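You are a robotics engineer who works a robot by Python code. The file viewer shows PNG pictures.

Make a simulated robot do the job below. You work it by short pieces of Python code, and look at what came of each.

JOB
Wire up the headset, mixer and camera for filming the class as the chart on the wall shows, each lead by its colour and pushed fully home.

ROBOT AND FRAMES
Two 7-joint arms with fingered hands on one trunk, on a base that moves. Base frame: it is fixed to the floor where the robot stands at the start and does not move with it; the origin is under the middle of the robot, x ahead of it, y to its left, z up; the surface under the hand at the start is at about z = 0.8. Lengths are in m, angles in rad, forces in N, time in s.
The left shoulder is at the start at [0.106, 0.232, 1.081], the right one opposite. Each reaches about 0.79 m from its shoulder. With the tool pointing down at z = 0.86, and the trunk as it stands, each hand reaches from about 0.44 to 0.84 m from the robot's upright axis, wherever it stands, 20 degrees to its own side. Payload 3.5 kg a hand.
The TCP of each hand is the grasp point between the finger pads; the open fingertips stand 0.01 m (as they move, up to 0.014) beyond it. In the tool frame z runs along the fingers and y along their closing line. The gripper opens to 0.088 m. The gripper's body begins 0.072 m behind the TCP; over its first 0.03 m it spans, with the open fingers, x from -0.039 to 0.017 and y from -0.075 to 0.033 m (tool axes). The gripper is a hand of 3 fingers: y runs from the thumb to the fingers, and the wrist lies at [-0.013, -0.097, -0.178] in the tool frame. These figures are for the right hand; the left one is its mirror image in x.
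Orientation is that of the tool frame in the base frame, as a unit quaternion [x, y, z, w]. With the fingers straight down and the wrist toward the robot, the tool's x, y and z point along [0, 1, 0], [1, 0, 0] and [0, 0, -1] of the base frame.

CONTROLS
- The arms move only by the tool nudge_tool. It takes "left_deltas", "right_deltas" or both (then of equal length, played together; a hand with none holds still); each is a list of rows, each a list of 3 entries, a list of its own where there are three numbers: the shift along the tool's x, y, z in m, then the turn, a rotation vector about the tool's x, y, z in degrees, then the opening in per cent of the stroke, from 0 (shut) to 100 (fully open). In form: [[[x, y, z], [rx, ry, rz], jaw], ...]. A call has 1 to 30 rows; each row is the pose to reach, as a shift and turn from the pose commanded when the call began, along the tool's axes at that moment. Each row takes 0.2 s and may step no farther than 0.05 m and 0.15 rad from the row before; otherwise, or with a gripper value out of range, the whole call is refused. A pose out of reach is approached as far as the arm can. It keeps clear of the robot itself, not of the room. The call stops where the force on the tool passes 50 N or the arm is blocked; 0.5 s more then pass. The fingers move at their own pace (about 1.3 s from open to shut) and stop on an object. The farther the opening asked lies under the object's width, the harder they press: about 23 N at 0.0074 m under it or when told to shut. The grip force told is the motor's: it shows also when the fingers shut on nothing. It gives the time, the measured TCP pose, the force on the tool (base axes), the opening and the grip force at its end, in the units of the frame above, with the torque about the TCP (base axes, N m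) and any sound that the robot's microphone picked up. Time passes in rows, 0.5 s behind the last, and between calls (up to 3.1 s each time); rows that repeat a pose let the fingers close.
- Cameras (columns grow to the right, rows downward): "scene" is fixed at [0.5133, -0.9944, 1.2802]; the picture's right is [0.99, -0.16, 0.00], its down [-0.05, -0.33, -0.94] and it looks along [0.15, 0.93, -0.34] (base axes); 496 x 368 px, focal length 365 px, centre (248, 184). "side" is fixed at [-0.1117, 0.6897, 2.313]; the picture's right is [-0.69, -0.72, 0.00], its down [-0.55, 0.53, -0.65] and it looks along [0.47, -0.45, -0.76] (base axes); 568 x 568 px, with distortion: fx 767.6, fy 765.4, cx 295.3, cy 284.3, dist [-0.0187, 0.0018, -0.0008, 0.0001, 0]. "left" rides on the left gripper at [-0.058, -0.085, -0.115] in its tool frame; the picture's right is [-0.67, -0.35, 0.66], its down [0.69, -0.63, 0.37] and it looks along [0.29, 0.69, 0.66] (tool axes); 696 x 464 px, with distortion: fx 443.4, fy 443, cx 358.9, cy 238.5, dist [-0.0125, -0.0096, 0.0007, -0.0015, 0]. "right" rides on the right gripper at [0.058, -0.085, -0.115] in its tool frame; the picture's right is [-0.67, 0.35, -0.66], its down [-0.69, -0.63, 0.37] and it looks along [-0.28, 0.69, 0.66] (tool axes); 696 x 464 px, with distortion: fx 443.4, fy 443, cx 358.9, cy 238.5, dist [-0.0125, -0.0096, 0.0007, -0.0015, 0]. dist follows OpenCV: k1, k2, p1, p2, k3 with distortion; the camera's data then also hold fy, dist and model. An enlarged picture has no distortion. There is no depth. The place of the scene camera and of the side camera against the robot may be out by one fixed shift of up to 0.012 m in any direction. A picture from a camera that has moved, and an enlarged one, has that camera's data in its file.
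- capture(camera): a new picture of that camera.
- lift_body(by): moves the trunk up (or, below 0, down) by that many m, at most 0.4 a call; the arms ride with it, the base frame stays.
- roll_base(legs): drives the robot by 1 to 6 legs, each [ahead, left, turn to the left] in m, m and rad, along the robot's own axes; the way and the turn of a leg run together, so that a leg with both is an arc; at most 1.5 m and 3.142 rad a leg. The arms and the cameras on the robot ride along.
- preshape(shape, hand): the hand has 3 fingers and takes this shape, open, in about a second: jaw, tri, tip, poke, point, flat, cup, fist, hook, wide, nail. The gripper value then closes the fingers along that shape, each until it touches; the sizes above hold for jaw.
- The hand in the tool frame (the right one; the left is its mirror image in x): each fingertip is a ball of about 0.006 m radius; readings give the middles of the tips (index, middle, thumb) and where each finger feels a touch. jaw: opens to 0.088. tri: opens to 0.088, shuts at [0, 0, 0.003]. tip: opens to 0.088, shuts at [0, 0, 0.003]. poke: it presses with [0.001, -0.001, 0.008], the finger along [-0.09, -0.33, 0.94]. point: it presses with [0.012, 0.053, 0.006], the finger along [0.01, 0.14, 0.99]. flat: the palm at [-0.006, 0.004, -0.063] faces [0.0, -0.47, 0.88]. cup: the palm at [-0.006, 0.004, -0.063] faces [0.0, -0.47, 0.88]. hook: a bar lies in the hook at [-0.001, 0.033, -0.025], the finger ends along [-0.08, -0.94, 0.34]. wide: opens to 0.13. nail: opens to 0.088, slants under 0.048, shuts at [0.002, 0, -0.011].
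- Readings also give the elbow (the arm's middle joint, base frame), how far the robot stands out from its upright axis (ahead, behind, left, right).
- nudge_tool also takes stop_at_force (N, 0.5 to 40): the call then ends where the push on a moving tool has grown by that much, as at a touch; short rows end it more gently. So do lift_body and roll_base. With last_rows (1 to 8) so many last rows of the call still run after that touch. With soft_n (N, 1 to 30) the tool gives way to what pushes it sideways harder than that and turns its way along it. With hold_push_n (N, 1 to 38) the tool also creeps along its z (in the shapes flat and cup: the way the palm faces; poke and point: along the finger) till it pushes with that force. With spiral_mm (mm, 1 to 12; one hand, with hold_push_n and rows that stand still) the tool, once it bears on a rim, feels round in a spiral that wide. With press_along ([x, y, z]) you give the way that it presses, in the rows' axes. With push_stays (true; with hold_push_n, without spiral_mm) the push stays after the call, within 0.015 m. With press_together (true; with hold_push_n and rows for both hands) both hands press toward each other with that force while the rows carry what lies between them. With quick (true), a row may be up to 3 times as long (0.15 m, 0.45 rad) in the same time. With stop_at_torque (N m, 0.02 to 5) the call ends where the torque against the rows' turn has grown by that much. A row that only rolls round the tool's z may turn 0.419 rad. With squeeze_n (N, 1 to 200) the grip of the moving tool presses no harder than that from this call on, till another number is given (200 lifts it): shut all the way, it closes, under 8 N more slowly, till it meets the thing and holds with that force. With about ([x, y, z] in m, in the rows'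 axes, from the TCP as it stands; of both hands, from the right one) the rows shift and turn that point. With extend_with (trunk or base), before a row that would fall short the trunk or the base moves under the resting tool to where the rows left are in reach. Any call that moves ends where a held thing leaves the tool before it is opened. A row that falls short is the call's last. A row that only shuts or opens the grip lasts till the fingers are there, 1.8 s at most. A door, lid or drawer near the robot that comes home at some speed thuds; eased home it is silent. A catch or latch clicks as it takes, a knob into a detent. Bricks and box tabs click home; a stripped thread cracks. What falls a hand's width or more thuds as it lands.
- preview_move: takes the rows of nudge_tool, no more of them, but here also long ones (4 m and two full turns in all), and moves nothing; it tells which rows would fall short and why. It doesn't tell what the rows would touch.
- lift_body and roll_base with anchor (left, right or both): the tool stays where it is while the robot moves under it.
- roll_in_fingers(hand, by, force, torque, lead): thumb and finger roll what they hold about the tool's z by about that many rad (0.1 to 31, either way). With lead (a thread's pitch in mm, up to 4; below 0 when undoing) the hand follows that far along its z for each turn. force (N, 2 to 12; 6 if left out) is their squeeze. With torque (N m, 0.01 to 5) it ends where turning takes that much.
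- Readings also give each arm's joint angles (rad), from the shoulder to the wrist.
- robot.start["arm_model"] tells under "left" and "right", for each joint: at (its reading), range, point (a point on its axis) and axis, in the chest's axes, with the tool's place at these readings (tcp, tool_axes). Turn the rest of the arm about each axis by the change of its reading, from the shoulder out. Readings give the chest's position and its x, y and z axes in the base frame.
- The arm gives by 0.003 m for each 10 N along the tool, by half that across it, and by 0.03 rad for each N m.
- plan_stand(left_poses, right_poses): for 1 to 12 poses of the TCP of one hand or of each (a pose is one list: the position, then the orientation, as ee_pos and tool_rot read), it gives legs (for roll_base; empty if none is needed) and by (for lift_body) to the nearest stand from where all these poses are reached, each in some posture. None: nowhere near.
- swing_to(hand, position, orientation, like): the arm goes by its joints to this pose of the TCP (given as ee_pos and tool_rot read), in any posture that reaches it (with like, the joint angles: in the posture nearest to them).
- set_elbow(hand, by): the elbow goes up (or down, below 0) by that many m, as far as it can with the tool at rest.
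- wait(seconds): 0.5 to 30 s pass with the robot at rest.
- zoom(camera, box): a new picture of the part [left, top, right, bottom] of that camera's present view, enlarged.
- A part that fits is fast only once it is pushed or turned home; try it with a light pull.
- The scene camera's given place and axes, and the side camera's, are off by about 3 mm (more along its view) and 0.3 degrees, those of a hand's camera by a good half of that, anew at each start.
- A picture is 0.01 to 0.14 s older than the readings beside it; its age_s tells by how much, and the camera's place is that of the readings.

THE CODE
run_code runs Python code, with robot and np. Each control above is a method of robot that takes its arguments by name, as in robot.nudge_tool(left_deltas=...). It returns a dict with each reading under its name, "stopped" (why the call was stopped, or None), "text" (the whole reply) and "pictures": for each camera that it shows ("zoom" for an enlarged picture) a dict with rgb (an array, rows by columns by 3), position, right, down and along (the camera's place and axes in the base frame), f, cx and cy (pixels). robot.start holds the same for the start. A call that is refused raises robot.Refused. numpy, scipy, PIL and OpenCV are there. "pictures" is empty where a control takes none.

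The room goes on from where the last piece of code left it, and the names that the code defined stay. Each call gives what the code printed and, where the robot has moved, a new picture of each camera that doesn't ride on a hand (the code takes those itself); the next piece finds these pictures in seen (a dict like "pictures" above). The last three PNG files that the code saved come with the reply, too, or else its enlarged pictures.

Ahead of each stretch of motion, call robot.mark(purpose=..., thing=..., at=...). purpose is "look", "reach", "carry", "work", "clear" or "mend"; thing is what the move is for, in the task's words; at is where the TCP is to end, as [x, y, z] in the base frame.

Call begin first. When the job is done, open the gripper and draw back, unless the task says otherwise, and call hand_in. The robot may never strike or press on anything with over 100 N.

Request:
begin()

```text
The code runs in /workdir/runs/start0.
time_s: 0.0
left_ee_pos: [0.5154, 0.0673, 1.1037]
left_tool_rot: [0.707, 0.707, -0.001, -0.001]
left_force: [-0.1, -0.4, 0.4]
left_torque: [0.02, -0.01, -0.01]
left_finger_gap: 0.088
left_grasp_force: 0.1
left_shape: jaw
left_fingertips: [[-0.0047, 0.0489, 0.0028], [0.009, 0.0504, 0.0028], [0.0001, -0.0497, 0.0004]]
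left_joint angles: [2.007, 0.937, -1.009, 1.869, 2.121, -2.182, 2.094]
left_elbow: [0.3646, 0.3476, 1.1851]
right_ee_pos: [0.4593, -0.2988, 1.1229]
right_tool_rot: [0.707, 0.707, 0.0, -0.001]
right_force: [0.0, 0.3, -0.8]
right_torque: [0.0, -0.03, 0.0]
right_finger_gap: 0.0875
right_grasp_force: 0.0
right_shape: jaw
right_fingertips: [[0.0055, 0.0486, 0.0023], [-0.0095, 0.0493, 0.0026], [0.0, -0.0501, 0.0009]]
right_joint angles: [1.525, 1.672, -0.518, 2.075, 2.29, -1.997, 1.517]
right_elbow: [0.2027, -0.5085, 1.155]
trunk travel left (down, up): [-0.15, 0.305]
robot x, y, heading: [0.0007, -0.0006, -0.0]
stands out: [0.579, 0.234, 0.412, 0.574]
chest position: [0.047, -0.0013, 1.0716]
chest axes: [[0.9694, 0.0002, -0.2454], [0.0, 1.0, 0.0009], [0.2454, -0.0009, 0.9694]]
at 0 s; pictures: scene, side
```

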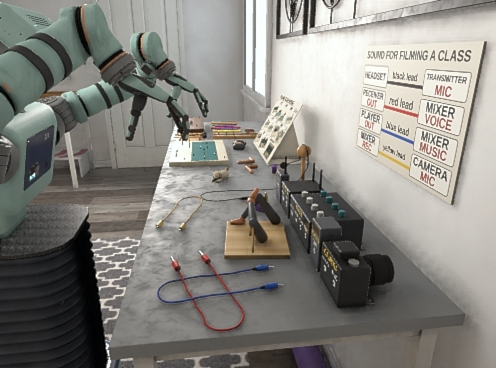

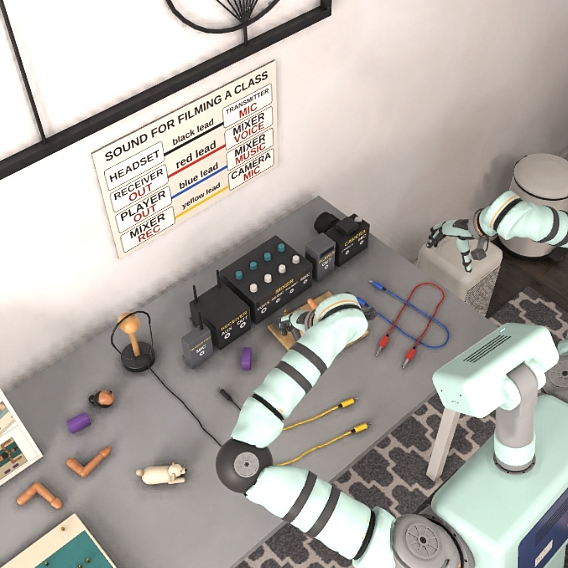

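```python
import os, json
from PIL import Image
print(os.getcwd(), robot.start.keys())
print({k:(v if k!='rgb' else v.shape) for k,v in robot.start['pictures']['side'].items()})
print(robot.start['arm_model'])
z1=robot.zoom(camera='side', box=[80,50,290,260])
z2=robot.zoom(camera='side', box=[170,200,390,380])
z3=robot.zoom(camera='scene', box=[130,140,410,350])
print(z1['text'])
```

```text
/workdir/runs/start0 dict_keys(['stopped', 'text', 'time_s', 'left_ee_pos', 'left_tool_rot', 'left_force', 'left_torque', 'left_finger_gap', 'left_grasp_force', 'left_shape', 'left_fingertips', 'left_joint angles', 'left_elbow', 'right_ee_pos', 'right_tool_rot', 'right_force', 'right_torque', 'right_finger_gap', 'right_grasp_force', 'right_shape', 'right_fingertips', 'right_joint angles', 'right_elbow', 'trunk travel left (down, up)', 'robot x, y, heading', 'stands out', 'chest position', 'chest axes', 'pictures', 'arm_model'])
{'position': array([-0.1117,  0.6897,  2.313 ]), 'right': array([-0.6944, -0.7196,  0.    ]), 'down': array([-0.5455,  0.5265, -0.6521]), 'along': array([ 0.4692, -0.4528, -0.7581]), 'f': 767.6, 'cx': 295.3, 'cy': 284.3, 'fy': 765.4, 'dist': array([-0.0187,  0.0018, -0.0008,  0.0001,  0.    ]), 'model': 'radial', 'age_s': 0.044, 'rgb': (568, 568, 3)}
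{'left': {'at': [2.00643, 0.93794, -1.00897, 1.86907, 2.1211, -2.18131, 2.09422], 'range': [[-1.15192, 2.96706], [-0.40143, 2.56563], [-2.56563, 2.56563], [0.03491, 2.51327], [-2.86234, 2.86234], [-2.86234, 2.86234], [-3.00197, 3.00197]], 'point': [[0.0372, 0.1739, -0.0053], [0.0552, 0.233, 0.0218], [0.1208, 0.2754, 0.0671], [0.2806, 0.3496, 0.1864], [0.3032, 0.2679, 0.2314], [0.3045, 0.0823, 0.2892], [0.3474, 0.0823, 0.2549]], 'axis': [[0.0009, -0.9556, -0.2947], [-0.4253, -0.2671, 0.8647], [-0.7265, -0.4691, -0.5022], [0.6475, -0.2225, -0.7289], [-0.0065, 0.9548, -0.2972], [-0.8589, 0.4328, -0.2739], [-0.781, 0.0009, 0.6245]], 'slides': [False, False, False, False, False, False, False], 'tcp': [0.4424, 0.0694, 0.141], 'tool_axes': [[0.0003, 1.0, -0.001], [0.9688, 0.0, 0.2479], [0.2479, -0.0011, -0.9688]]}, 'right': {'at': [1.52472, 1.67237, -0.51784, 2.07572, 2.2904, -1.99701, 1.51756], 'range': [[-1.15192, 2.96706], [-0.40143, 2.56563], [-2.56563, 2.56563], [0.03491, 2.51327], [-2.86234, 2.86234], [-2.86234, 2.86234], [-3.00197, 3.00197]], 'point': [[0.0371, -0.1721, -0.005], [0.057, -0.2338, 0.0133], [0.0746, -0.3187, 0.0388], [0.1309, -0.5067, 0.1209], [0.1763, -0.4566, 0.189], [0.2467, -0.3098, 0.2952], [0.2897, -0.3099, 0.2608]], 'axis': [[-0.0013, -0.9551, 0.2963], [-0.0426, -0.296, -0.9542], [0.1956, -0.9391, 0.2826], [-0.8302, -0.0052, 0.5574], [0.3622, 0.755, 0.5466], [0.9309, -0.0464, 0.3623], [0.7805, -0.0011, -0.6251]], 'slides': [False, False, False, False, False, False, False], 'tcp': [0.3846, -0.2974, 0.1468], 'tool_axes': [[0.0007, 1.0, -0.001], [0.969, -0.0004, 0.2471], [0.2471, -0.0011, -0.969]]}}
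2.69 times; it has an f, cx and cy of its own
at 0 s; pictures: 002_zoom.png, 003_zoom.png, 004_zoom.png
```

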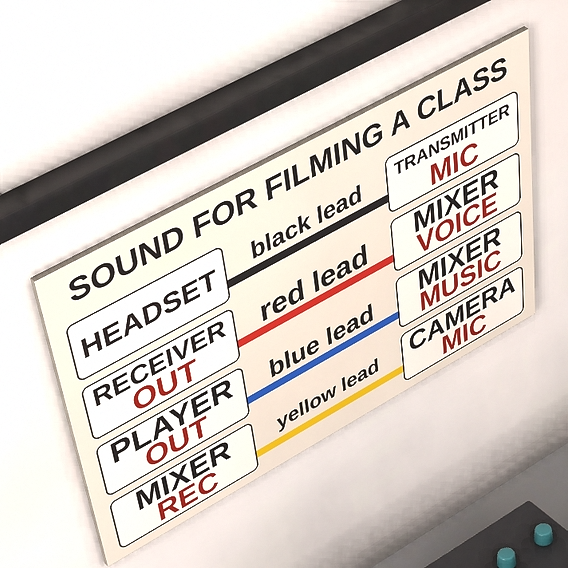

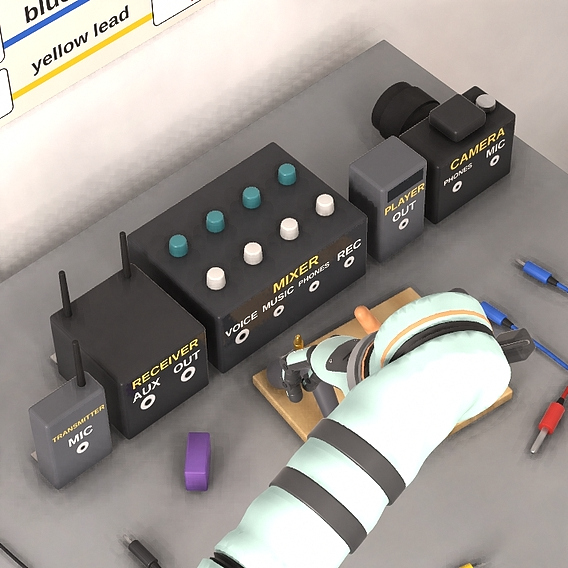

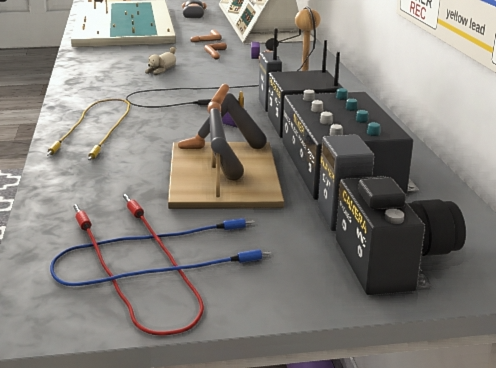

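```python
def save(p,name):
    Image.fromarray(p['rgb'].astype(np.uint8)).save(name)
cl=robot.capture(camera='left'); cr=robot.capture(camera='right')
print(cl['text'], cl['pictures'].keys())
L0=cl['pictures']['left']; R0=cr['pictures']['right']
S0=robot.start['pictures']['side']; C0=robot.start['pictures']['scene']
save(L0,'L0.png'); save(R0,'R0.png')
for p in (L0,R0,C0): print({k:(v if k!='rgb' else v.shape) for k,v in p.items()})
```

```text
taken dict_keys(['left'])
{'position': array([0.4296, 0.0092, 1.2183]), 'right': array([-0.349 , -0.6705, -0.6547]), 'down': array([-0.6303,  0.685 , -0.3656]), 'along': array([ 0.6936,  0.2851, -0.6616]), 'f': 443.4, 'cx': 358.9, 'cy': 238.5, 'fy': 443.0, 'dist': array([-0.0125, -0.0096,  0.0007, -0.0015,  0.    ]), 'model': 'radial', 'age_s': 0.028, 'rgb': (464, 696, 3)}
{'position': array([ 0.3751, -0.2419,  1.2379]), 'right': array([ 0.3505, -0.67  ,  0.6545]), 'down': array([-0.6308, -0.6854, -0.3638]), 'along': array([ 0.6923, -0.2853, -0.6628]), 'f': 443.4, 'cx': 358.9, 'cy': 238.5, 'fy': 443.0, 'dist': array([-0.0125, -0.0096,  0.0007, -0.0015,  0.    ]), 'model': 'radial', 'age_s': 0.041, 'rgb': (464, 696, 3)}
{'position': array([ 0.5133, -0.9944,  1.2802]), 'right': array([ 0.9874, -0.1582,  0.    ]), 'down': array([-0.0531, -0.3313, -0.942 ]), 'along': array([ 0.149 ,  0.9302, -0.3355]), 'f': 364.8, 'cx': 248.0, 'cy': 184.0, 'age_s': 0.039, 'rgb': (368, 496, 3)}
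at 0 s; pictures: L0.png, R0.png
```

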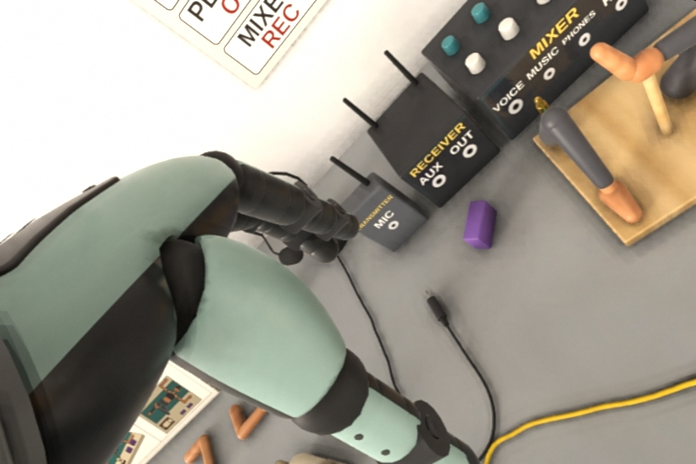

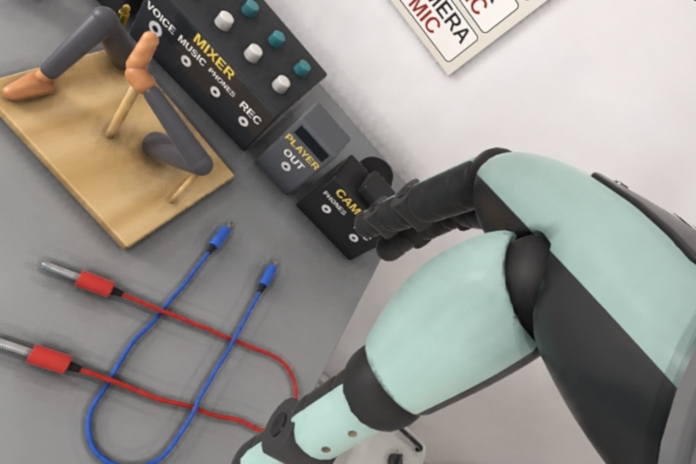

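```python
def Z(cam,box,name=None):
    r=robot.zoom(camera=cam,box=[int(b) for b in box]); p=r['pictures']['zoom']
    if name: save(p,name)
    return p
zR1=Z('right',[0,220,210,400]); zR2=Z('right',[170,190,320,310]); zR3=Z('right',[0,0,300,260])
print({k:(v if k!='rgb' else v.shape) for k,v in zR1.items()})
```

```text
{'position': array([ 0.3751, -0.2419,  1.2379]), 'right': array([ 0.3505, -0.67  ,  0.6545]), 'down': array([-0.6308, -0.6854, -0.3638]), 'along': array([ 0.6923, -0.2853, -0.6628]), 'f': 1116.7, 'cx': 931.8, 'cy': 47.5, 'age_s': 0.041, 'rgb': (460, 696, 3)}
at 0 s; pictures: 007_zoom.png, 008_zoom.png, 009_zoom.png
```

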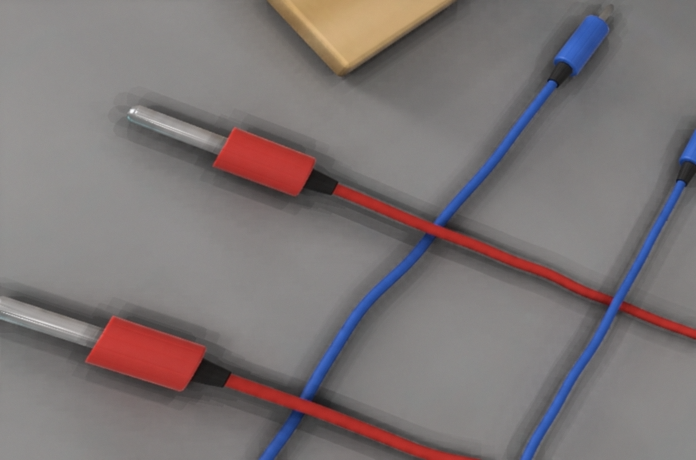

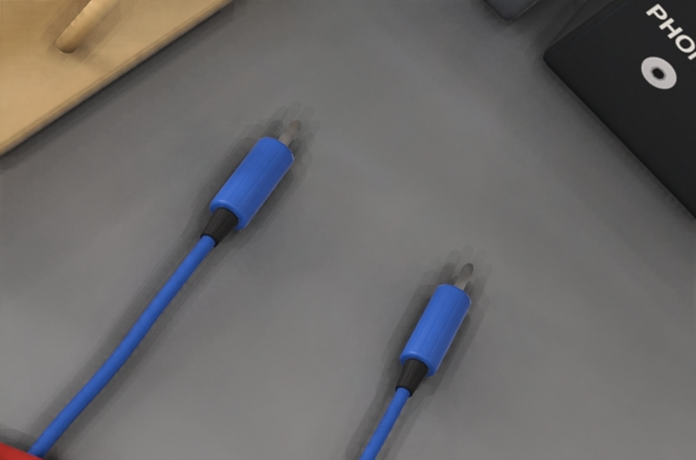

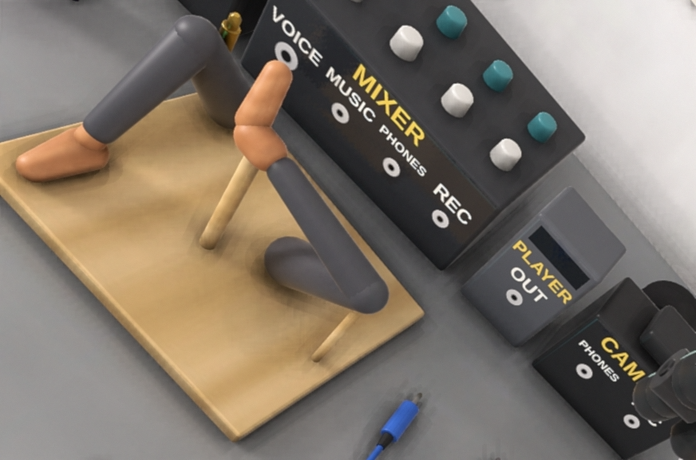

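```python
zL1=Z('left',[340,110,520,270]); zL2=Z('left',[380,260,500,360]); zL3=Z('left',[480,0,696,160])
```

```text
at 0 s; pictures: 010_zoom.png, 011_zoom.png, 012_zoom.png
```

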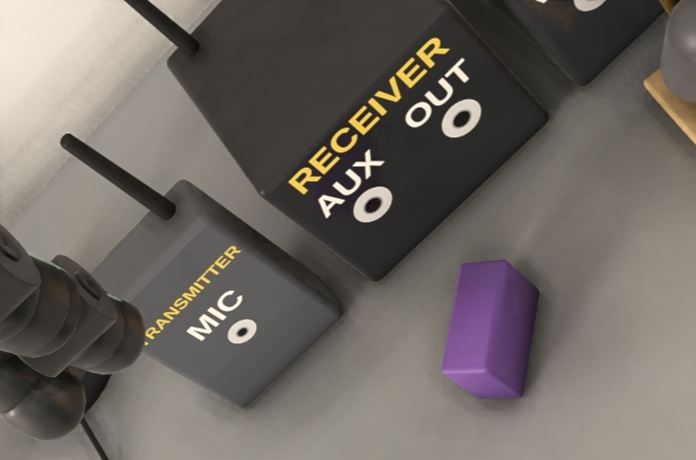

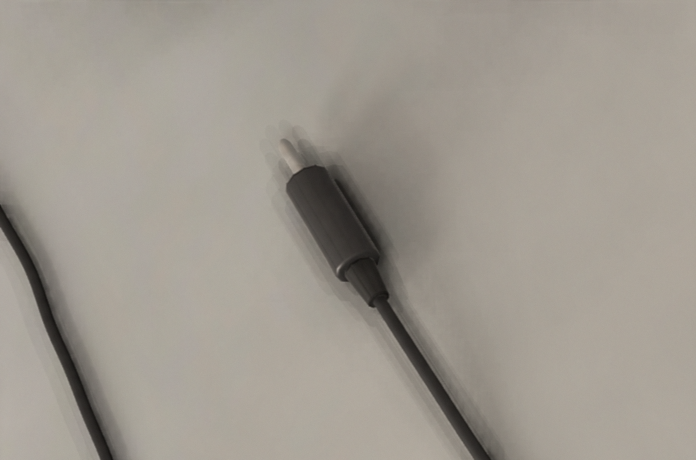

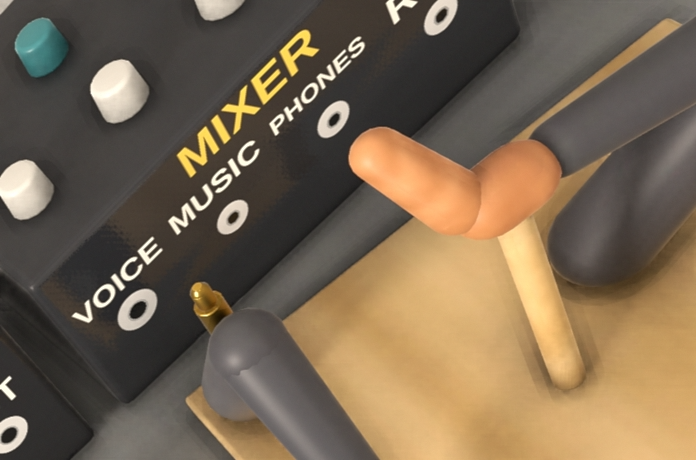

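```python
zS1=Z('side',[350,260,470,380]); zS2=Z('side',[265,370,385,490]); zC1=Z('scene',[205,165,305,265])
```

```text
at 0 s; pictures: 013_zoom.png, 014_zoom.png, 015_zoom.png
```

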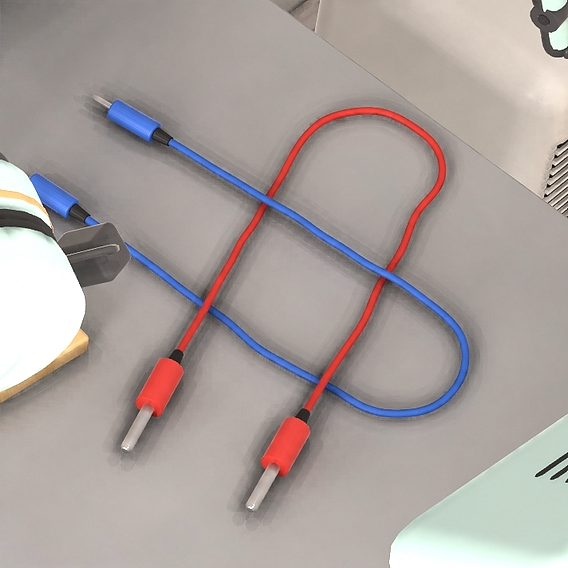

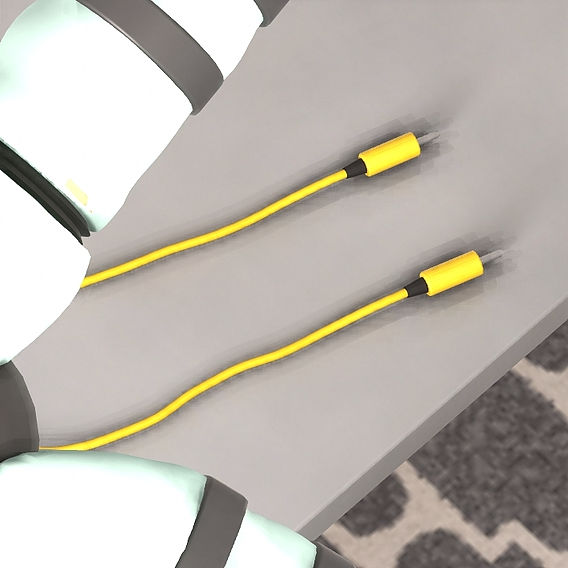

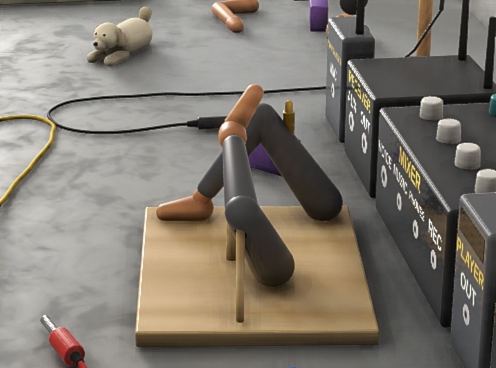

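```python
import cv2
from scipy.spatial.transform import Rotation as Rot
np.set_printoptions(precision=4, suppress=True, linewidth=150)
def ray(p,u,v):
    fy=p.get('fy',p['f'])
    if 'dist' in p and p['dist'] is not None:
        K=np.array([[p['f'],0,p['cx']],[0,fy,p['cy']],[0,0,1.]])
        x,y=cv2.undistortPoints(np.array([[[u,v]]],float),K,np.array(p['dist'],float))[0,0]
    else:
        x,y=(u-p['cx'])/p['f'],(v-p['cy'])/fy
    d=x*np.array(p['right'])+y*np.array(p['down'])+np.array(p['along'])
    return np.array(p['position'],float), d/np.linalg.norm(d)
def proj(p,X):
    X=np.atleast_2d(X)-p['position']
    c=np.stack([X@p['right'],X@p['down'],X@p['along']],1)
    fy=p.get('fy',p['f'])
    K=np.array([[p['f'],0,p['cx']],[0,fy,p['cy']],[0,0,1.]])
    d=np.array(p['dist'],float) if 'dist' in p else np.zeros(5)
    uv=cv2.projectPoints(c,np.zeros(3),np.zeros(3),K,d)[0][:,0]
    return uv if len(uv)>1 else uv[0]
def tri(*obs):
    A=np.zeros((3,3));b=np.zeros(3);rs=[]
    for p,u,v in obs:
        o,d=ray(p,u,v);M=np.eye(3)-np.outer(d,d);A+=M;b+=M@o;rs.append((o,M))
    X=np.linalg.solve(A,b)
    return X,np.array([np.linalg.norm(M@(X-o)) for o,M in rs])*1000
def onz(p,u,v,z):
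    o,d=ray(p,u,v);return o+d*(z-o[2])/d[2]
def onx(p,u,v,x):
    o,d=ray(p,u,v);return o+d*(x-o[0])/d[0]
zSd=z2['pictures']['zoom']; zCa=z3['pictures']['zoom']
print('voice',tri((zR3,286,56),(zL3,137,310),(zSd,242,336)))
print('music',tri((zR3,340,113),(zL3,232,217),(zSd,279,311)))
print('phones',tri((zR3,391,167),(zL3,333,119),(zSd,314,286)))
print('rec',tri((zR3,440,218),(zL3,440,15),(zSd,349,262)))
print('voice LR',tri((zR3,286,56),(zL3,137,310)))
print('music LR',tri((zR3,340,113),(zL3,232,217)))
print('phones LR',tri((zR3,391,167),(zL3,333,119)))
print('rec LR',tri((zR3,440,218),(zL3,440,15)))
print('player',tri((zR3,514,297),(zSd,404,224)))
print('camphones',tri((zR3,584,371),(zSd,457,186)))
print('cammic',tri((zR3,631,421),(zSd,494,161)))
print('rx out',tri((zL1,461,118),(zSd,187,374)))
print('rx aux',tri((zL1,373,205),(zSd,148,402)))
print('tx mic',tri((zL1,242,331),(zSd,82,447)))
print('toe tip',tri((zR3,277,70),(zL3,368,150),(zC1,254,92)))
print('knee L',tri((zR3,195,35),(zL3,245,340),(zC1,270,115)))
print('knee R',tri((zR3,368,295),(zC1,241,212)))
print('gold',tri((zR3,235,15),(zL3,200,287),(zC1,289,101)))
print('board corners',tri((zR3,236,436),(zC1,136,334)),tri((zR3,424,314),(zC1,378,332)),tri((zL3,187,397),(zC1,348,207)), tri((L0,628,243),(zC1,147,208)))
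print('red1 tip',tri((zR1,130,112),(zS1,126,449)),'red1 back',tri((zR1,335,187),(zS1,180,351)))
print('red2 back',tri((zR1,229,380),(zS1,306,410)))
print('blue2 tip',tri((zR2,470,265),(zS1,95,97)),'blue2 back',tri((zR2,404,391),(zS1,171,141)))
print('blue1 back',tri((zR2,208,240),(zS1,88,219)))
print('black',tri((zL2,283,140),(zSd,124,538)))
```

```text
voice (array([ 0.7862, -0.0681,  0.8489]), array([1.9063, 2.8655, 2.7974]))
music (array([ 0.7843, -0.1135,  0.8496]), array([1.9244, 3.4109, 3.0157]))
phones (array([ 0.7834, -0.1587,  0.8497]), array([2.0425, 3.5389, 3.5334]))
rec (array([ 0.7817, -0.2036,  0.8504]), array([1.8199, 3.9246, 3.9307]))
voice LR (array([ 0.7915, -0.0663,  0.8425]), array([0.852, 0.852]))
music LR (array([ 0.7906, -0.1122,  0.8425]), array([1.0127, 1.0127]))
phones LR (array([ 0.7893, -0.1578,  0.8428]), array([1.1062, 1.1062]))
rec LR (array([ 0.7881, -0.2033,  0.8432]), array([1.0103, 1.0103]))
player (array([ 0.7748, -0.277 ,  0.8554]), array([2.546, 2.546]))
camphones (array([ 0.7719, -0.3496,  0.8574]), array([3.4747, 3.4747]))
cammic (array([ 0.7695, -0.4011,  0.8581]), array([3.5494, 3.5494]))
rx out (array([ 0.7862, -0.0007,  0.8527]), array([1.3748, 1.3748]))
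rx aux (array([0.7873, 0.0461, 0.8519]), array([1.2577, 1.2577]))
tx mic (array([0.7922, 0.1208, 0.8488]), array([1.1265, 1.1265]))
toe tip (array([ 0.6776, -0.1119,  0.9419]), array([2.8771, 1.5746, 1.8131]))
knee L (array([ 0.6953, -0.0649,  0.9028]), array([3.9571, 1.2646, 5.1959]))
knee R (array([ 0.6496, -0.2147,  0.8992]), array([1.3562, 1.3562]))
gold (array([ 0.7112, -0.0684,  0.9155]), array([2.8843, 1.088 , 3.181 ]))
board corners (array([ 0.58  , -0.219 ,  0.8188]), array([0.1581, 0.1581])) (array([ 0.7374, -0.2414,  0.8174]), array([1.4638, 1.4638])) (array([ 0.7639, -0.056 ,  0.8199]), array([1.0451, 1.0451])) (array([ 0.6064, -0.0349,  0.8215]), array([0.4825, 0.4825]))
red1 tip (array([ 0.5192, -0.1858,  0.8218]), array([1.6164, 1.6164])) red1 back (array([ 0.5379, -0.2469,  0.8295]), array([1.5919, 1.5919]))
red2 back (array([ 0.4711, -0.2661,  0.8266]), array([2.7042, 2.7042]))
blue2 tip (array([ 0.6806, -0.3408,  0.831 ]), array([1.3386, 1.3386])) blue2 back (array([ 0.6302, -0.3454,  0.8341]), array([0.6728, 0.6728]))
blue1 back (array([ 0.6286, -0.2784,  0.8273]), array([0.1847, 0.1847]))
black (array([0.7135, 0.1422, 0.8133]), array([1.3092, 1.3092]))
at 0 s; pictures: none, as the robot has not moved
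```

```python
zA=Z('left',[500,20,696,260]); zB=Z('right',[0,0,180,150]); zC=Z('scene',[215,175,297,240])
```

```text
at 0 s; pictures: 016_zoom.png, 017_zoom.png, 018_zoom.png
```

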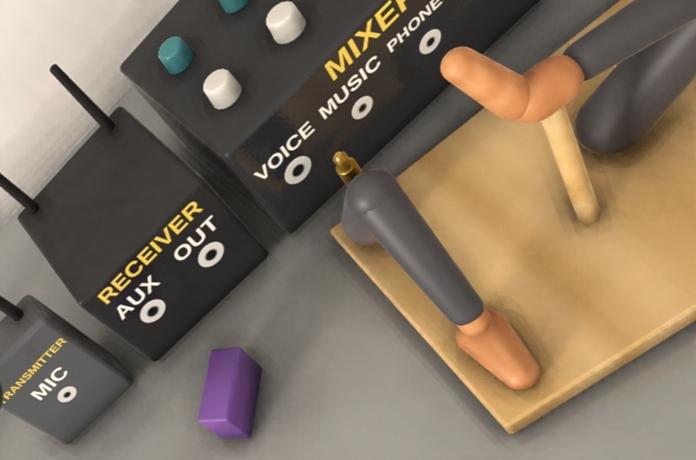

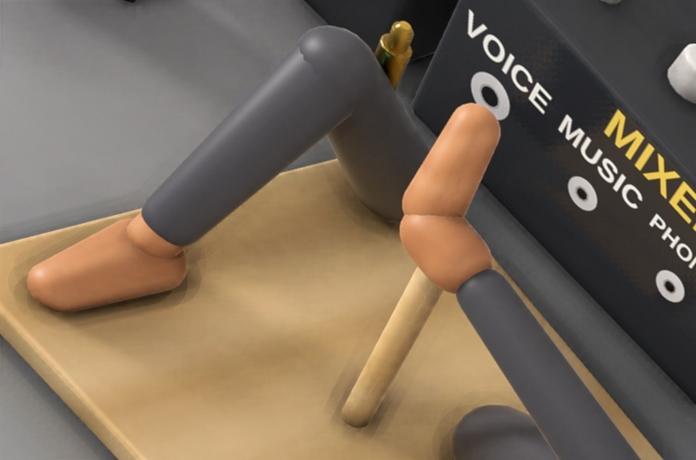

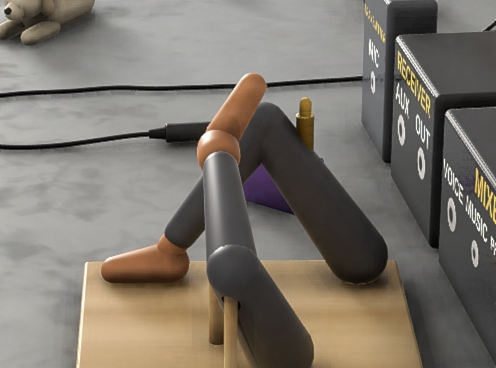

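```python
base={'left':L0,'right':R0,'side':S0,'scene':C0}
def zoomat(cam,uv,half=None,name=None):
    H,W=base[cam]['rgb'].shape[:2]
    hw=W/12 if half is None else half; hh=hw*H/W
    u=min(max(uv[0],hw),W-hw); v=min(max(uv[1],hh),H-hh)
    return Z(cam,[round(u-hw),round(v-hh),round(u+hw),round(v+hh)],name)
def ring(p,uv,r):
    g=p['rgb'].astype(float).min(2)
    u,v=int(uv[0]),int(uv[1]); H,W=g.shape
    x0,y0=max(u-r,0),max(v-r,0)
    c=g[y0:v+r,x0:u+r]
    th=(np.percentile(c,30)+np.percentile(c,97))/2
    m=(cv2.GaussianBlur(c,(0,0),0.8)>th).astype(np.uint8)
    cs,h=cv2.findContours(m,cv2.RETR_CCOMP,cv2.CHAIN_APPROX_NONE)
    best=None
    for i,k in enumerate(cs):
        if h[0][i][3]!=-1 or len(k)<12: continue
        e=cv2.fitEllipse(k); d=np.hypot(e[0][0]+x0-uv[0],e[0][1]+y0-uv[1])
        if best is None or d<best[0]: best=(d,e)
    e=best[1]
    return np.array([e[0][0]+x0,e[0][1]+y0]),e[1],best[0]
guess={'left':{'voice':(zL3,137,310),'music':(zL3,232,217),'phones':(zL3,333,119),'rxout':(zL1,461,118),'rxaux':(zL1,373,205),'txmic':(zL1,242,331)},
'right':{'voice':(zR3,286,56),'music':(zR3,340,113),'phones':(zR3,391,167),'rec':(zR3,440,218),'player':(zR3,514,297),'camph':(zR3,584,371),'cammic':(zR3,631,421)},
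'side':{'voice':(zSd,242,336),'music':(zSd,279,311),'phones':(zSd,314,286),'rec':(zSd,349,262),'player':(zSd,404,224),'camph':(zSd,457,186),'cammic':(zSd,494,161),'rxout':(zSd,187,374),'rxaux':(zSd,148,402),'txmic':(zSd,82,447)}}
OBS=[]
for cam in guess:
    for n,(p,u,v) in guess[cam].items():
        o,d=ray(p,u,v); X=o+d
        z=zoomat(cam,proj(base[cam],X))
        c,ax,dd=ring(z,proj(z,X),45 if cam!='side' else 26)
        dist=np.linalg.norm(onz(z,*c,0.843)-z['position'])
        print(cam,n,c.round(1),np.round(ax,1),round(dd,1),'dia mm',round(max(ax)/z['f']*dist*1000,1))
        OBS.append((cam,n,z,c[0],c[1]))
Image.new('RGB',(8,8)).save('blank.png')
```

```text
left voice [343.8 229.9] [ 63.5 101. ] 1.6 dia mm 20.5
left music [346.8 232.1] [48.7 81.6] 1.3 dia mm 17.0
left phones [346.9 231.8] [48.7 85.9] 0.6 dia mm 18.5
left rxout [345.5 232.3] [61.8 93.1] 0.7 dia mm 18.6
left rxaux [346.4 229.2] [59.3 87.7] 1.7 dia mm 17.7
left txmic [349.2 230.3] [42.2 62.8] 0.4 dia mm 12.9
right voice [346.6 179. ] [ 81.6 100. ] 6.3 dia mm 23.3
right music [348.7 230.3] [44.9 73.5] 0.6 dia mm 16.8
right phones [349.5 231.2] [45.4 69.9] 0.9 dia mm 15.5
right rec [349.7 232.2] [44.3 66.5] 2.4 dia mm 14.7
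right player [347.5 228.6] [43.8 62.6] 1.0 dia mm 13.5
right camph [349.1 229. ] [41.  58.4] 0.6 dia mm 12.9
right cammic [351.2 231.4] [39.8 57.6] 1.7 dia mm 12.8
side voice [285.3 281.7] [19.3 40.3] 0.3 dia mm 16.6
side music [283.1 282.9] [14.2 30.1] 1.8 dia mm 12.5
side phones [284.7 282.4] [13.9 30. ] 0.4 dia mm 12.6
side rec [281.9 283.2] [13.8 29.6] 1.2 dia mm 12.6
side player [282.7 282. ] [13.2 29.3] 2.0 dia mm 12.6
side camph [284.1 285.5] [12.8 28.3] 0.9 dia mm 12.4
side cammic [284.2 282.4] [11.9 28.4] 1.8 dia mm 12.7
side rxout [285.  282.5] [20.2 41.6] 1.6 dia mm 16.9
side rxaux [282.  283.8] [20.5 41.7] 1.4 dia mm 16.8
side txmic [286.4 284.4] [16.4 32.3] 1.0 dia mm 12.9
at 0 s; pictures: blank.png
```

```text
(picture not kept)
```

```python
from scipy.optimize import least_squares
OBS=[o for o in OBS if not (o[0]=='right' and o[1]=='voice')]
extra=[('right','voice',zB,490,96),('scene','voice',zC,452,215),('scene','music',zC,475,254),('scene','rxout',zC,421,164),('scene','rxaux',zC,401,130),('scene','txmic',zC,373,81),('scene','rec',zC1,433,258),('scene','phones',zC1,416,230),('scene','player',zC1,466,315),
('right','gold',zB,401,27),('left','gold',zA,340,156),('scene','gold',zC,305,100),
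('right','bc_nr',zR3,236,435),('scene','bc_nr',zC1,136,334),('right','bc_fr',zR3,424,314),('scene','bc_fr',zC1,378,332),
('left','bc_fl',zA,332,229),('scene','bc_fl',zC,395,261),('side','bc_fl',zSd,252,377),('left','bc_nl',zA,511,430),('scene','bc_nl',zC,85,262),('side','bc_fr',zSd,410,288),
('right','r1tip',zR1,130,112),('side','r1tip',zS1,126,449),('scene','r1tip',zCa,125,196),
('right','r1back',zR1,335,187),('side','r1back',zS1,180,351),('right','r2back',zR1,229,380),('side','r2back',zS1,306,410),
('right','b2back',zR2,404,391),('side','b2back',zS1,171,141),('scene','b2back',zCa,230,260),('right','b1back',zR2,208,240),('side','b1back',zS1,88,219),('scene','b1back',zCa,216,226),
('left','kback',zL2,379,300),('scene','kback',zC,149,133)]
ALL=OBS+extra
names=sorted({o[1] for o in ALL}); cams=['left','right','side','scene']
rays=[(cams.index(o[0]),names.index(o[1]))+ray(*o[2:]) for o in ALL]
X0=np.array([tri(*[o[2:] for o in ALL if o[1]==n])[0] for n in names])
sp=np.array([.0015,.0015,.007,.007]); sr=np.radians([.15,.15,.25,.25])
def res(x):
    T=x[:12].reshape(4,3);W=x[12:24].reshape(4,3);X=x[24:].reshape(-1,3)
    Rs=Rot.from_rotvec(W).as_matrix(); r=[]
    for k,(c,i,o,d) in enumerate(rays):
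        dd=Rs[c]@d; v=X[i]-o-T[c]; r.append(np.cross(v,dd)/(0.0004 if k<len(OBS) else 0.001))
    return np.concatenate(r+[(T/sp[:,None]).ravel(),(W/sr[:,None]).ravel()])
s=least_squares(res,np.r_[np.zeros(24),X0.ravel()],loss='soft_l1',x_scale=0.001)
T=s.x[:12].reshape(4,3);W=s.x[12:24].reshape(4,3);P=dict(zip(names,s.x[24:].reshape(-1,3)))
print(T*1000,np.degrees(W))
for n in names: print(n,P[n])
r=res(s.x)[:3*len(rays)].reshape(-1,3)
print([(ALL[k][0],ALL[k][1],round(np.linalg.norm(r[k]),1)) for k in range(len(rays)) if np.linalg.norm(r[k])>1.3])
CAL={c:(T[i],Rot.from_rotvec(W[i]).as_matrix()) for i,c in enumerate(cams)}
def fix(p,cam):
    q=dict(p);t,R=CAL[cam];q['position']=p['position']+t
    for k in('right','down','along'): q[k]=R@p[k]
    return q
```

```text
[[-0.066   0.7101 -0.2179]
 [-0.2656 -1.0037  0.6209]
 [ 2.31    2.1556 -4.043 ]
 [ 6.9645  2.2352 -5.4416]] [[ 0.1294  0.0373 -0.0412]
 [-0.0383 -0.0452 -0.0549]
 [ 0.1202 -0.0201  0.143 ]
 [-0.3589  0.0008  0.088 ]]
b1back [ 0.6422 -0.2818  0.8055]
b2back [ 0.6477 -0.3547  0.8048]
bc_fl [ 0.7699 -0.0555  0.8094]
bc_fr [ 0.7438 -0.2429  0.8088]
bc_nl [ 0.6107 -0.0337  0.81  ]
bc_nr [ 0.5859 -0.2195  0.8085]
cammic [ 0.7868 -0.4086  0.8386]
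camph [ 0.7882 -0.3543  0.8387]
gold [ 0.7177 -0.0677  0.9063]
kback [0.6688 0.1477 0.8051]
music [ 0.7945 -0.1124  0.8387]
phones [ 0.7934 -0.1585  0.8386]
player [ 0.7902 -0.2791  0.8386]
r1back [ 0.5477 -0.2486  0.8097]
r1tip [ 0.5271 -0.185   0.8049]
r2back [ 0.4786 -0.2679  0.8078]
rec [ 0.7918 -0.2047  0.8391]
rxaux [0.7986 0.0491 0.8386]
rxout [0.7974 0.0009 0.8385]
txmic [0.8004 0.1254 0.8387]
voice [ 0.7957 -0.0662  0.8386]
[]
at 0 s; pictures: none, as the robot has not moved
```

```python
from PIL import ImageDraw
def ortho(p,xr,yr,z,res=0.001,grid=0.05):
    xs=np.arange(xr[1],xr[0],-res); ys=np.arange(yr[1],yr[0],-res)
    XX,YY=np.meshgrid(xs,ys,indexing='ij')
    Pn=np.stack([XX.ravel(),YY.ravel(),np.full(XX.size,z)],1)
    c=(Pn-p['position'])@np.stack([p['right'],p['down'],p['along']],1)
    x=c[:,0]/c[:,2];y=c[:,1]/c[:,2]
    if 'dist' in p:
        k1,k2,p1,p2,k3=p['dist'];r2=x*x+y*y;f=1+k1*r2+k2*r2*r2
        x,y=x*f+2*p1*x*y+p2*(r2+2*x*x),y*f+p1*(r2+2*y*y)+2*p2*x*y
        x[r2>1.5]=-99
    x[c[:,2]<=0]=-99
    u=(x*p['f']+p['cx']).reshape(XX.shape).astype(np.float32);v=(y*p.get('fy',p['f'])+p['cy']).reshape(XX.shape).astype(np.float32)
    im=Image.fromarray(cv2.remap(p['rgb'].astype(np.uint8),u,v,cv2.INTER_CUBIC))
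    if grid:
        d=ImageDraw.Draw(im,'RGBA')
        for gx in np.arange(np.ceil(xr[0]/grid)*grid,xr[1],grid):
            r=(xr[1]-gx)/res; d.line([0,r,im.width,r],fill=(0,255,255,60)); d.text((2,r),f'{gx:.2f}',fill=(255,0,255))
        for gy in np.arange(np.ceil(yr[0]/grid)*grid,yr[1],grid):
            r=(yr[1]-gy)/res; d.line([r,0,r,im.height],fill=(0,255,255,60)); d.text((r+1,2),f'{gy:.2f}',fill=(255,0,255))
    return im
zSw=Z('side',[100,190,500,568])
ortho(fix(zSw,'side'),(0.33,0.98),(-0.58,0.5),0.801).save('o_side.png')
zCw=Z('scene',[110,150,420,368])
ortho(fix(zCw,'scene'),(0.33,0.98),(-0.58,0.5),0.801).save('o_scene.png')
def T3(*obs): return tri(*[(fix(p,c),u,v) for c,p,u,v in obs])
print('toe',T3(('right',zB,474,122),('left',zA,462,65),('scene',zC,251,85)))
print('ankle',T3(('right',zB,445,250),('left',zA,556,87),('scene',zC,219,150)))
print('kneeL',T3(('right',zB,335,62),('left',zA,372,197),('scene',zC,266,122)))
print('hipL',T3(('left',zA,368,218),('scene',zC,358,255)))
print('footL toe',T3(('right',zB,48,285),('left',zA,520,370),('scene',zC,113,268)))
print('kneeR',T3(('right',zR3,368,293),('scene',zC,231,265)))
print('hipR',T3(('right',zR3,290,262),('left',zA,608,122),('scene',zC1,272,264)))
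print('stick1 foot',T3(('right',zB,357,413),('left',zA,589,214),('scene',zC,216,342)))
print('stick2 foot',T3(('right',zR3,318,356),('scene',zC1,240,319)))
print('purple',T3(('left',zL1,467,262),('side',zSd,209,434)),T3(('left',zL1,444,373),('side',zSd,186,478)))
print('mixer top FL',T3(('left',zA,225,154),('side',zSd,212,326),('scene',zC,441,110)))
print('rx top FL',T3(('left',zA,82,303),('side',zSd,119,388),('scene',zC,395,35)))
print('tx antenna',T3(('left',zL1,68,141),('side',zSd,76,345)))
print('knob',T3(('left',zA,218,84),('side',zSd,215,273),('right',zR3,406,38))) 
print('player top',T3(('right',zR3,534,215),('side',zSd,381,190)))
```

```text
toe (array([ 0.6823, -0.1132,  0.9336]), array([0.7811, 1.0164, 0.3571]))
ankle (array([ 0.663 , -0.1307,  0.9084]), array([0.6544, 1.8486, 2.0384]))
kneeL (array([ 0.6986, -0.0639,  0.8938]), array([0.208 , 1.2485, 1.0521]))
hipL (array([ 0.7468, -0.0701,  0.8219]), array([0.5135, 0.5135]))
footL toe (array([ 0.6238, -0.0547,  0.8168]), array([1.6055, 1.8794, 0.6029]))
kneeR (array([ 0.6558, -0.215 ,  0.892 ]), array([0.3089, 0.3089]))
hipR (array([ 0.6879, -0.1655,  0.8229]), array([1.2991, 1.3986, 0.6174]))
stick1 foot (array([ 0.6652, -0.1295,  0.8114]), array([0.9852, 0.7895, 1.6783]))
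stick2 foot (array([ 0.6562, -0.2176,  0.8127]), array([0.6975, 0.6975]))
purple (array([0.727 , 0.037 , 0.8525]), array([3.0414, 3.0414])) (array([0.7204, 0.0727, 0.8237]), array([2.1245, 2.1245]))
mixer top FL (array([ 0.7974, -0.0367,  0.8838]), array([5.5123, 5.129 , 1.2215]))
rx top FL (array([0.8003, 0.0752, 0.8844]), array([2.7655, 2.3745, 1.328 ]))
tx antenna (array([0.8166, 0.1051, 0.9569]), array([0.8586, 0.8586]))
knob (array([ 0.8696, -0.0882,  0.8601]), array([13.911 , 10.2129, 11.153 ]))
player top (array([ 0.7929, -0.2484,  0.9051]), array([2.426, 2.426]))
at 0 s; pictures: o_side.png, o_scene.png
```

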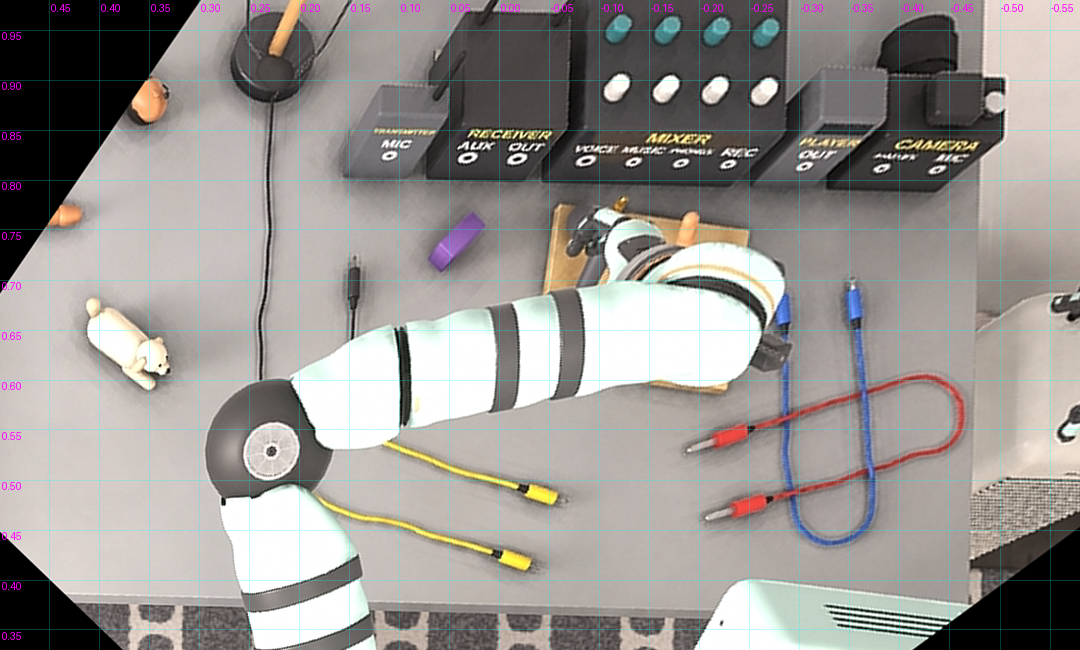

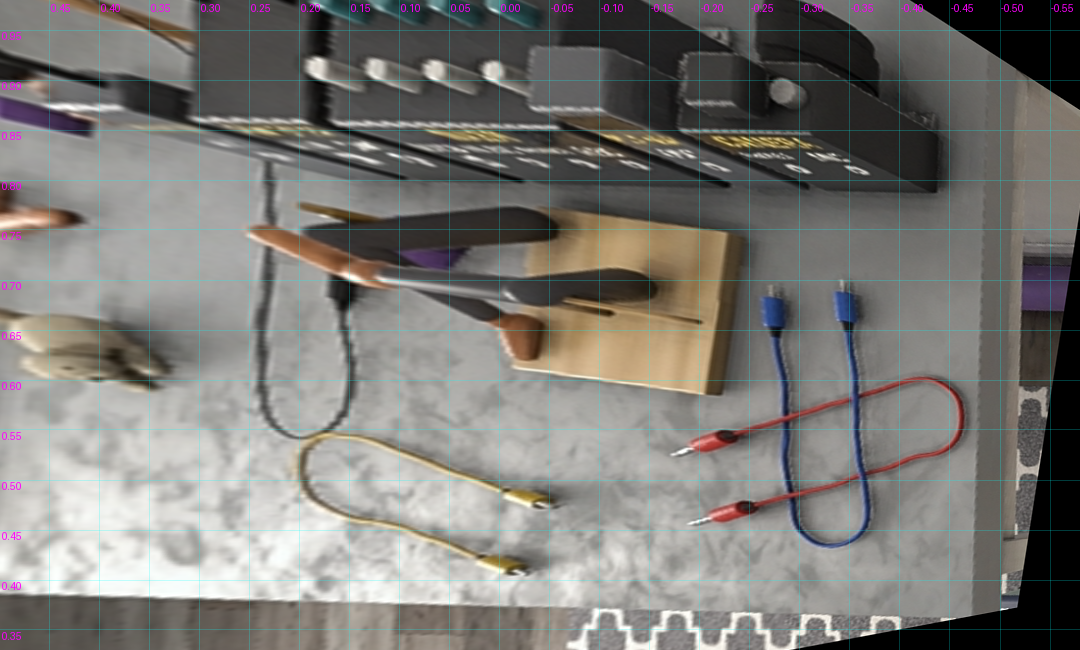

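```python
zH=Z('scene',[85,40,225,145],'h1.png')
zH2=Z('side',[410,185,530,305],'h2.png')
zH3=Z('right',[330,130,530,280],'h3.png')
def OZ(c,p,u,v,z): return onz(fix(p,c),u,v,z)
zt=0.7986
for nm,pts,r in [('red1',[(128,110),(222,148),(305,177),(335,187)],0.008)]:
    Q=[OZ('right',zR1,u,v,zt+r) for u,v in pts]; print(nm,Q,[np.linalg.norm(Q[i+1]-Q[i]) for i in range(3)])
print('red width',np.linalg.norm(OZ('right',zR1,274,140,zt+.008)-OZ('right',zR1,255,181,zt+.008)))
for nm,pts,r in [('y1',[(440,132),(416,142),(364,165),(345,174)],0.006),('y2',[(504,253),(479,262),(425,284),(406,292)],0.006)]:
    Q=[OZ('side',zS2,u,v,zt+r) for u,v in pts]; print(nm,Q,[np.linalg.norm(Q[i+1]-Q[i]) for i in range(3)])
print('y width',np.linalg.norm(OZ('side',zS2,446,260,zt+.006)-OZ('side',zS2,457,286,zt+.006)))
for nm,pts,r in [('r1',[(126,449),(148,408),(173,364),(180,351)],0.008),('r2',[(251,509),(273,466),(298,424),(306,410)],0.008),('b2',[(94,97),(112,108),(157,134),(171,141)],0.006)]:
    Q=[OZ('side',zS1,u,v,zt+r) for u,v in pts]; print(nm,Q,[np.linalg.norm(Q[i+1]-Q[i]) for i in range(3)])
Q=[OZ('left',zL2,u,v,zt+.006) for u,v in [(283,140),(304,176),(359,268),(379,300)]];print('black',Q,[np.linalg.norm(Q[i+1]-Q[i]) for i in range(3)])
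print('k width',np.linalg.norm(OZ('left',zL2,309,233,zt+.006)-OZ('left',zL2,351,209,zt+.006)))
```

```text
red1 [array([ 0.5267, -0.184 ,  0.8066]), array([ 0.5356, -0.2127,  0.8066]), array([ 0.5454, -0.2388,  0.8066]), array([ 0.5492, -0.2486,  0.8066])] [np.float64(0.030064950198735948), np.float64(0.027880360172105267), np.float64(0.010523302897822098)]
red width 0.016354165893154762
y1 [array([ 0.4753, -0.0656,  0.8046]), array([ 0.4795, -0.0531,  0.8046]), array([ 0.488 , -0.0255,  0.8046]), array([ 0.4908, -0.0153,  0.8046])] [np.float64(0.013234637555624438), np.float64(0.02884097003592779), np.float64(0.010633701746984768)]
y2 [array([ 0.4083, -0.0384,  0.8046]), array([ 0.4132, -0.0263,  0.8046]), array([0.4228, 0.0008, 0.8046]), array([0.4261, 0.0103, 0.8046])] [np.float64(0.013090275303759643), np.float64(0.02871003641979624), np.float64(0.010104168713497523)]
y width 0.014640294258461216
r1 [array([ 0.5265, -0.1843,  0.8066]), array([ 0.5359, -0.2114,  0.8066]), array([ 0.5457, -0.2416,  0.8066]), array([ 0.5488, -0.2505,  0.8066])] [np.float64(0.028705095280586727), np.float64(0.03172192693179597), np.float64(0.009399730609102364)]
r2 [array([ 0.4584, -0.2022,  0.8066]), array([ 0.468 , -0.23  ,  0.8066]), array([ 0.4762, -0.259 ,  0.8066]), array([ 0.4791, -0.2687,  0.8066])] [np.float64(0.029424540756787364), np.float64(0.030139782280315386), np.float64(0.010086285588351649)]
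b2 [array([ 0.6987, -0.3483,  0.8046]), array([ 0.6865, -0.3495,  0.8046]), array([ 0.6568, -0.3533,  0.8046]), array([ 0.6482, -0.3551,  0.8046])] [np.float64(0.012318671516170849), np.float64(0.029892824225893094), np.float64(0.008808486718611218)]
black [array([0.7209, 0.1465, 0.8046]), array([0.7087, 0.1469, 0.8046]), array([0.679 , 0.1477, 0.8046]), array([0.669 , 0.1478, 0.8046])] [np.float64(0.012213722456918631), np.float64(0.02971554796471832), np.float64(0.009929639100671094)]
k width 0.012740461995997873
at 0 s; pictures: h1.png, h2.png, h3.png
```

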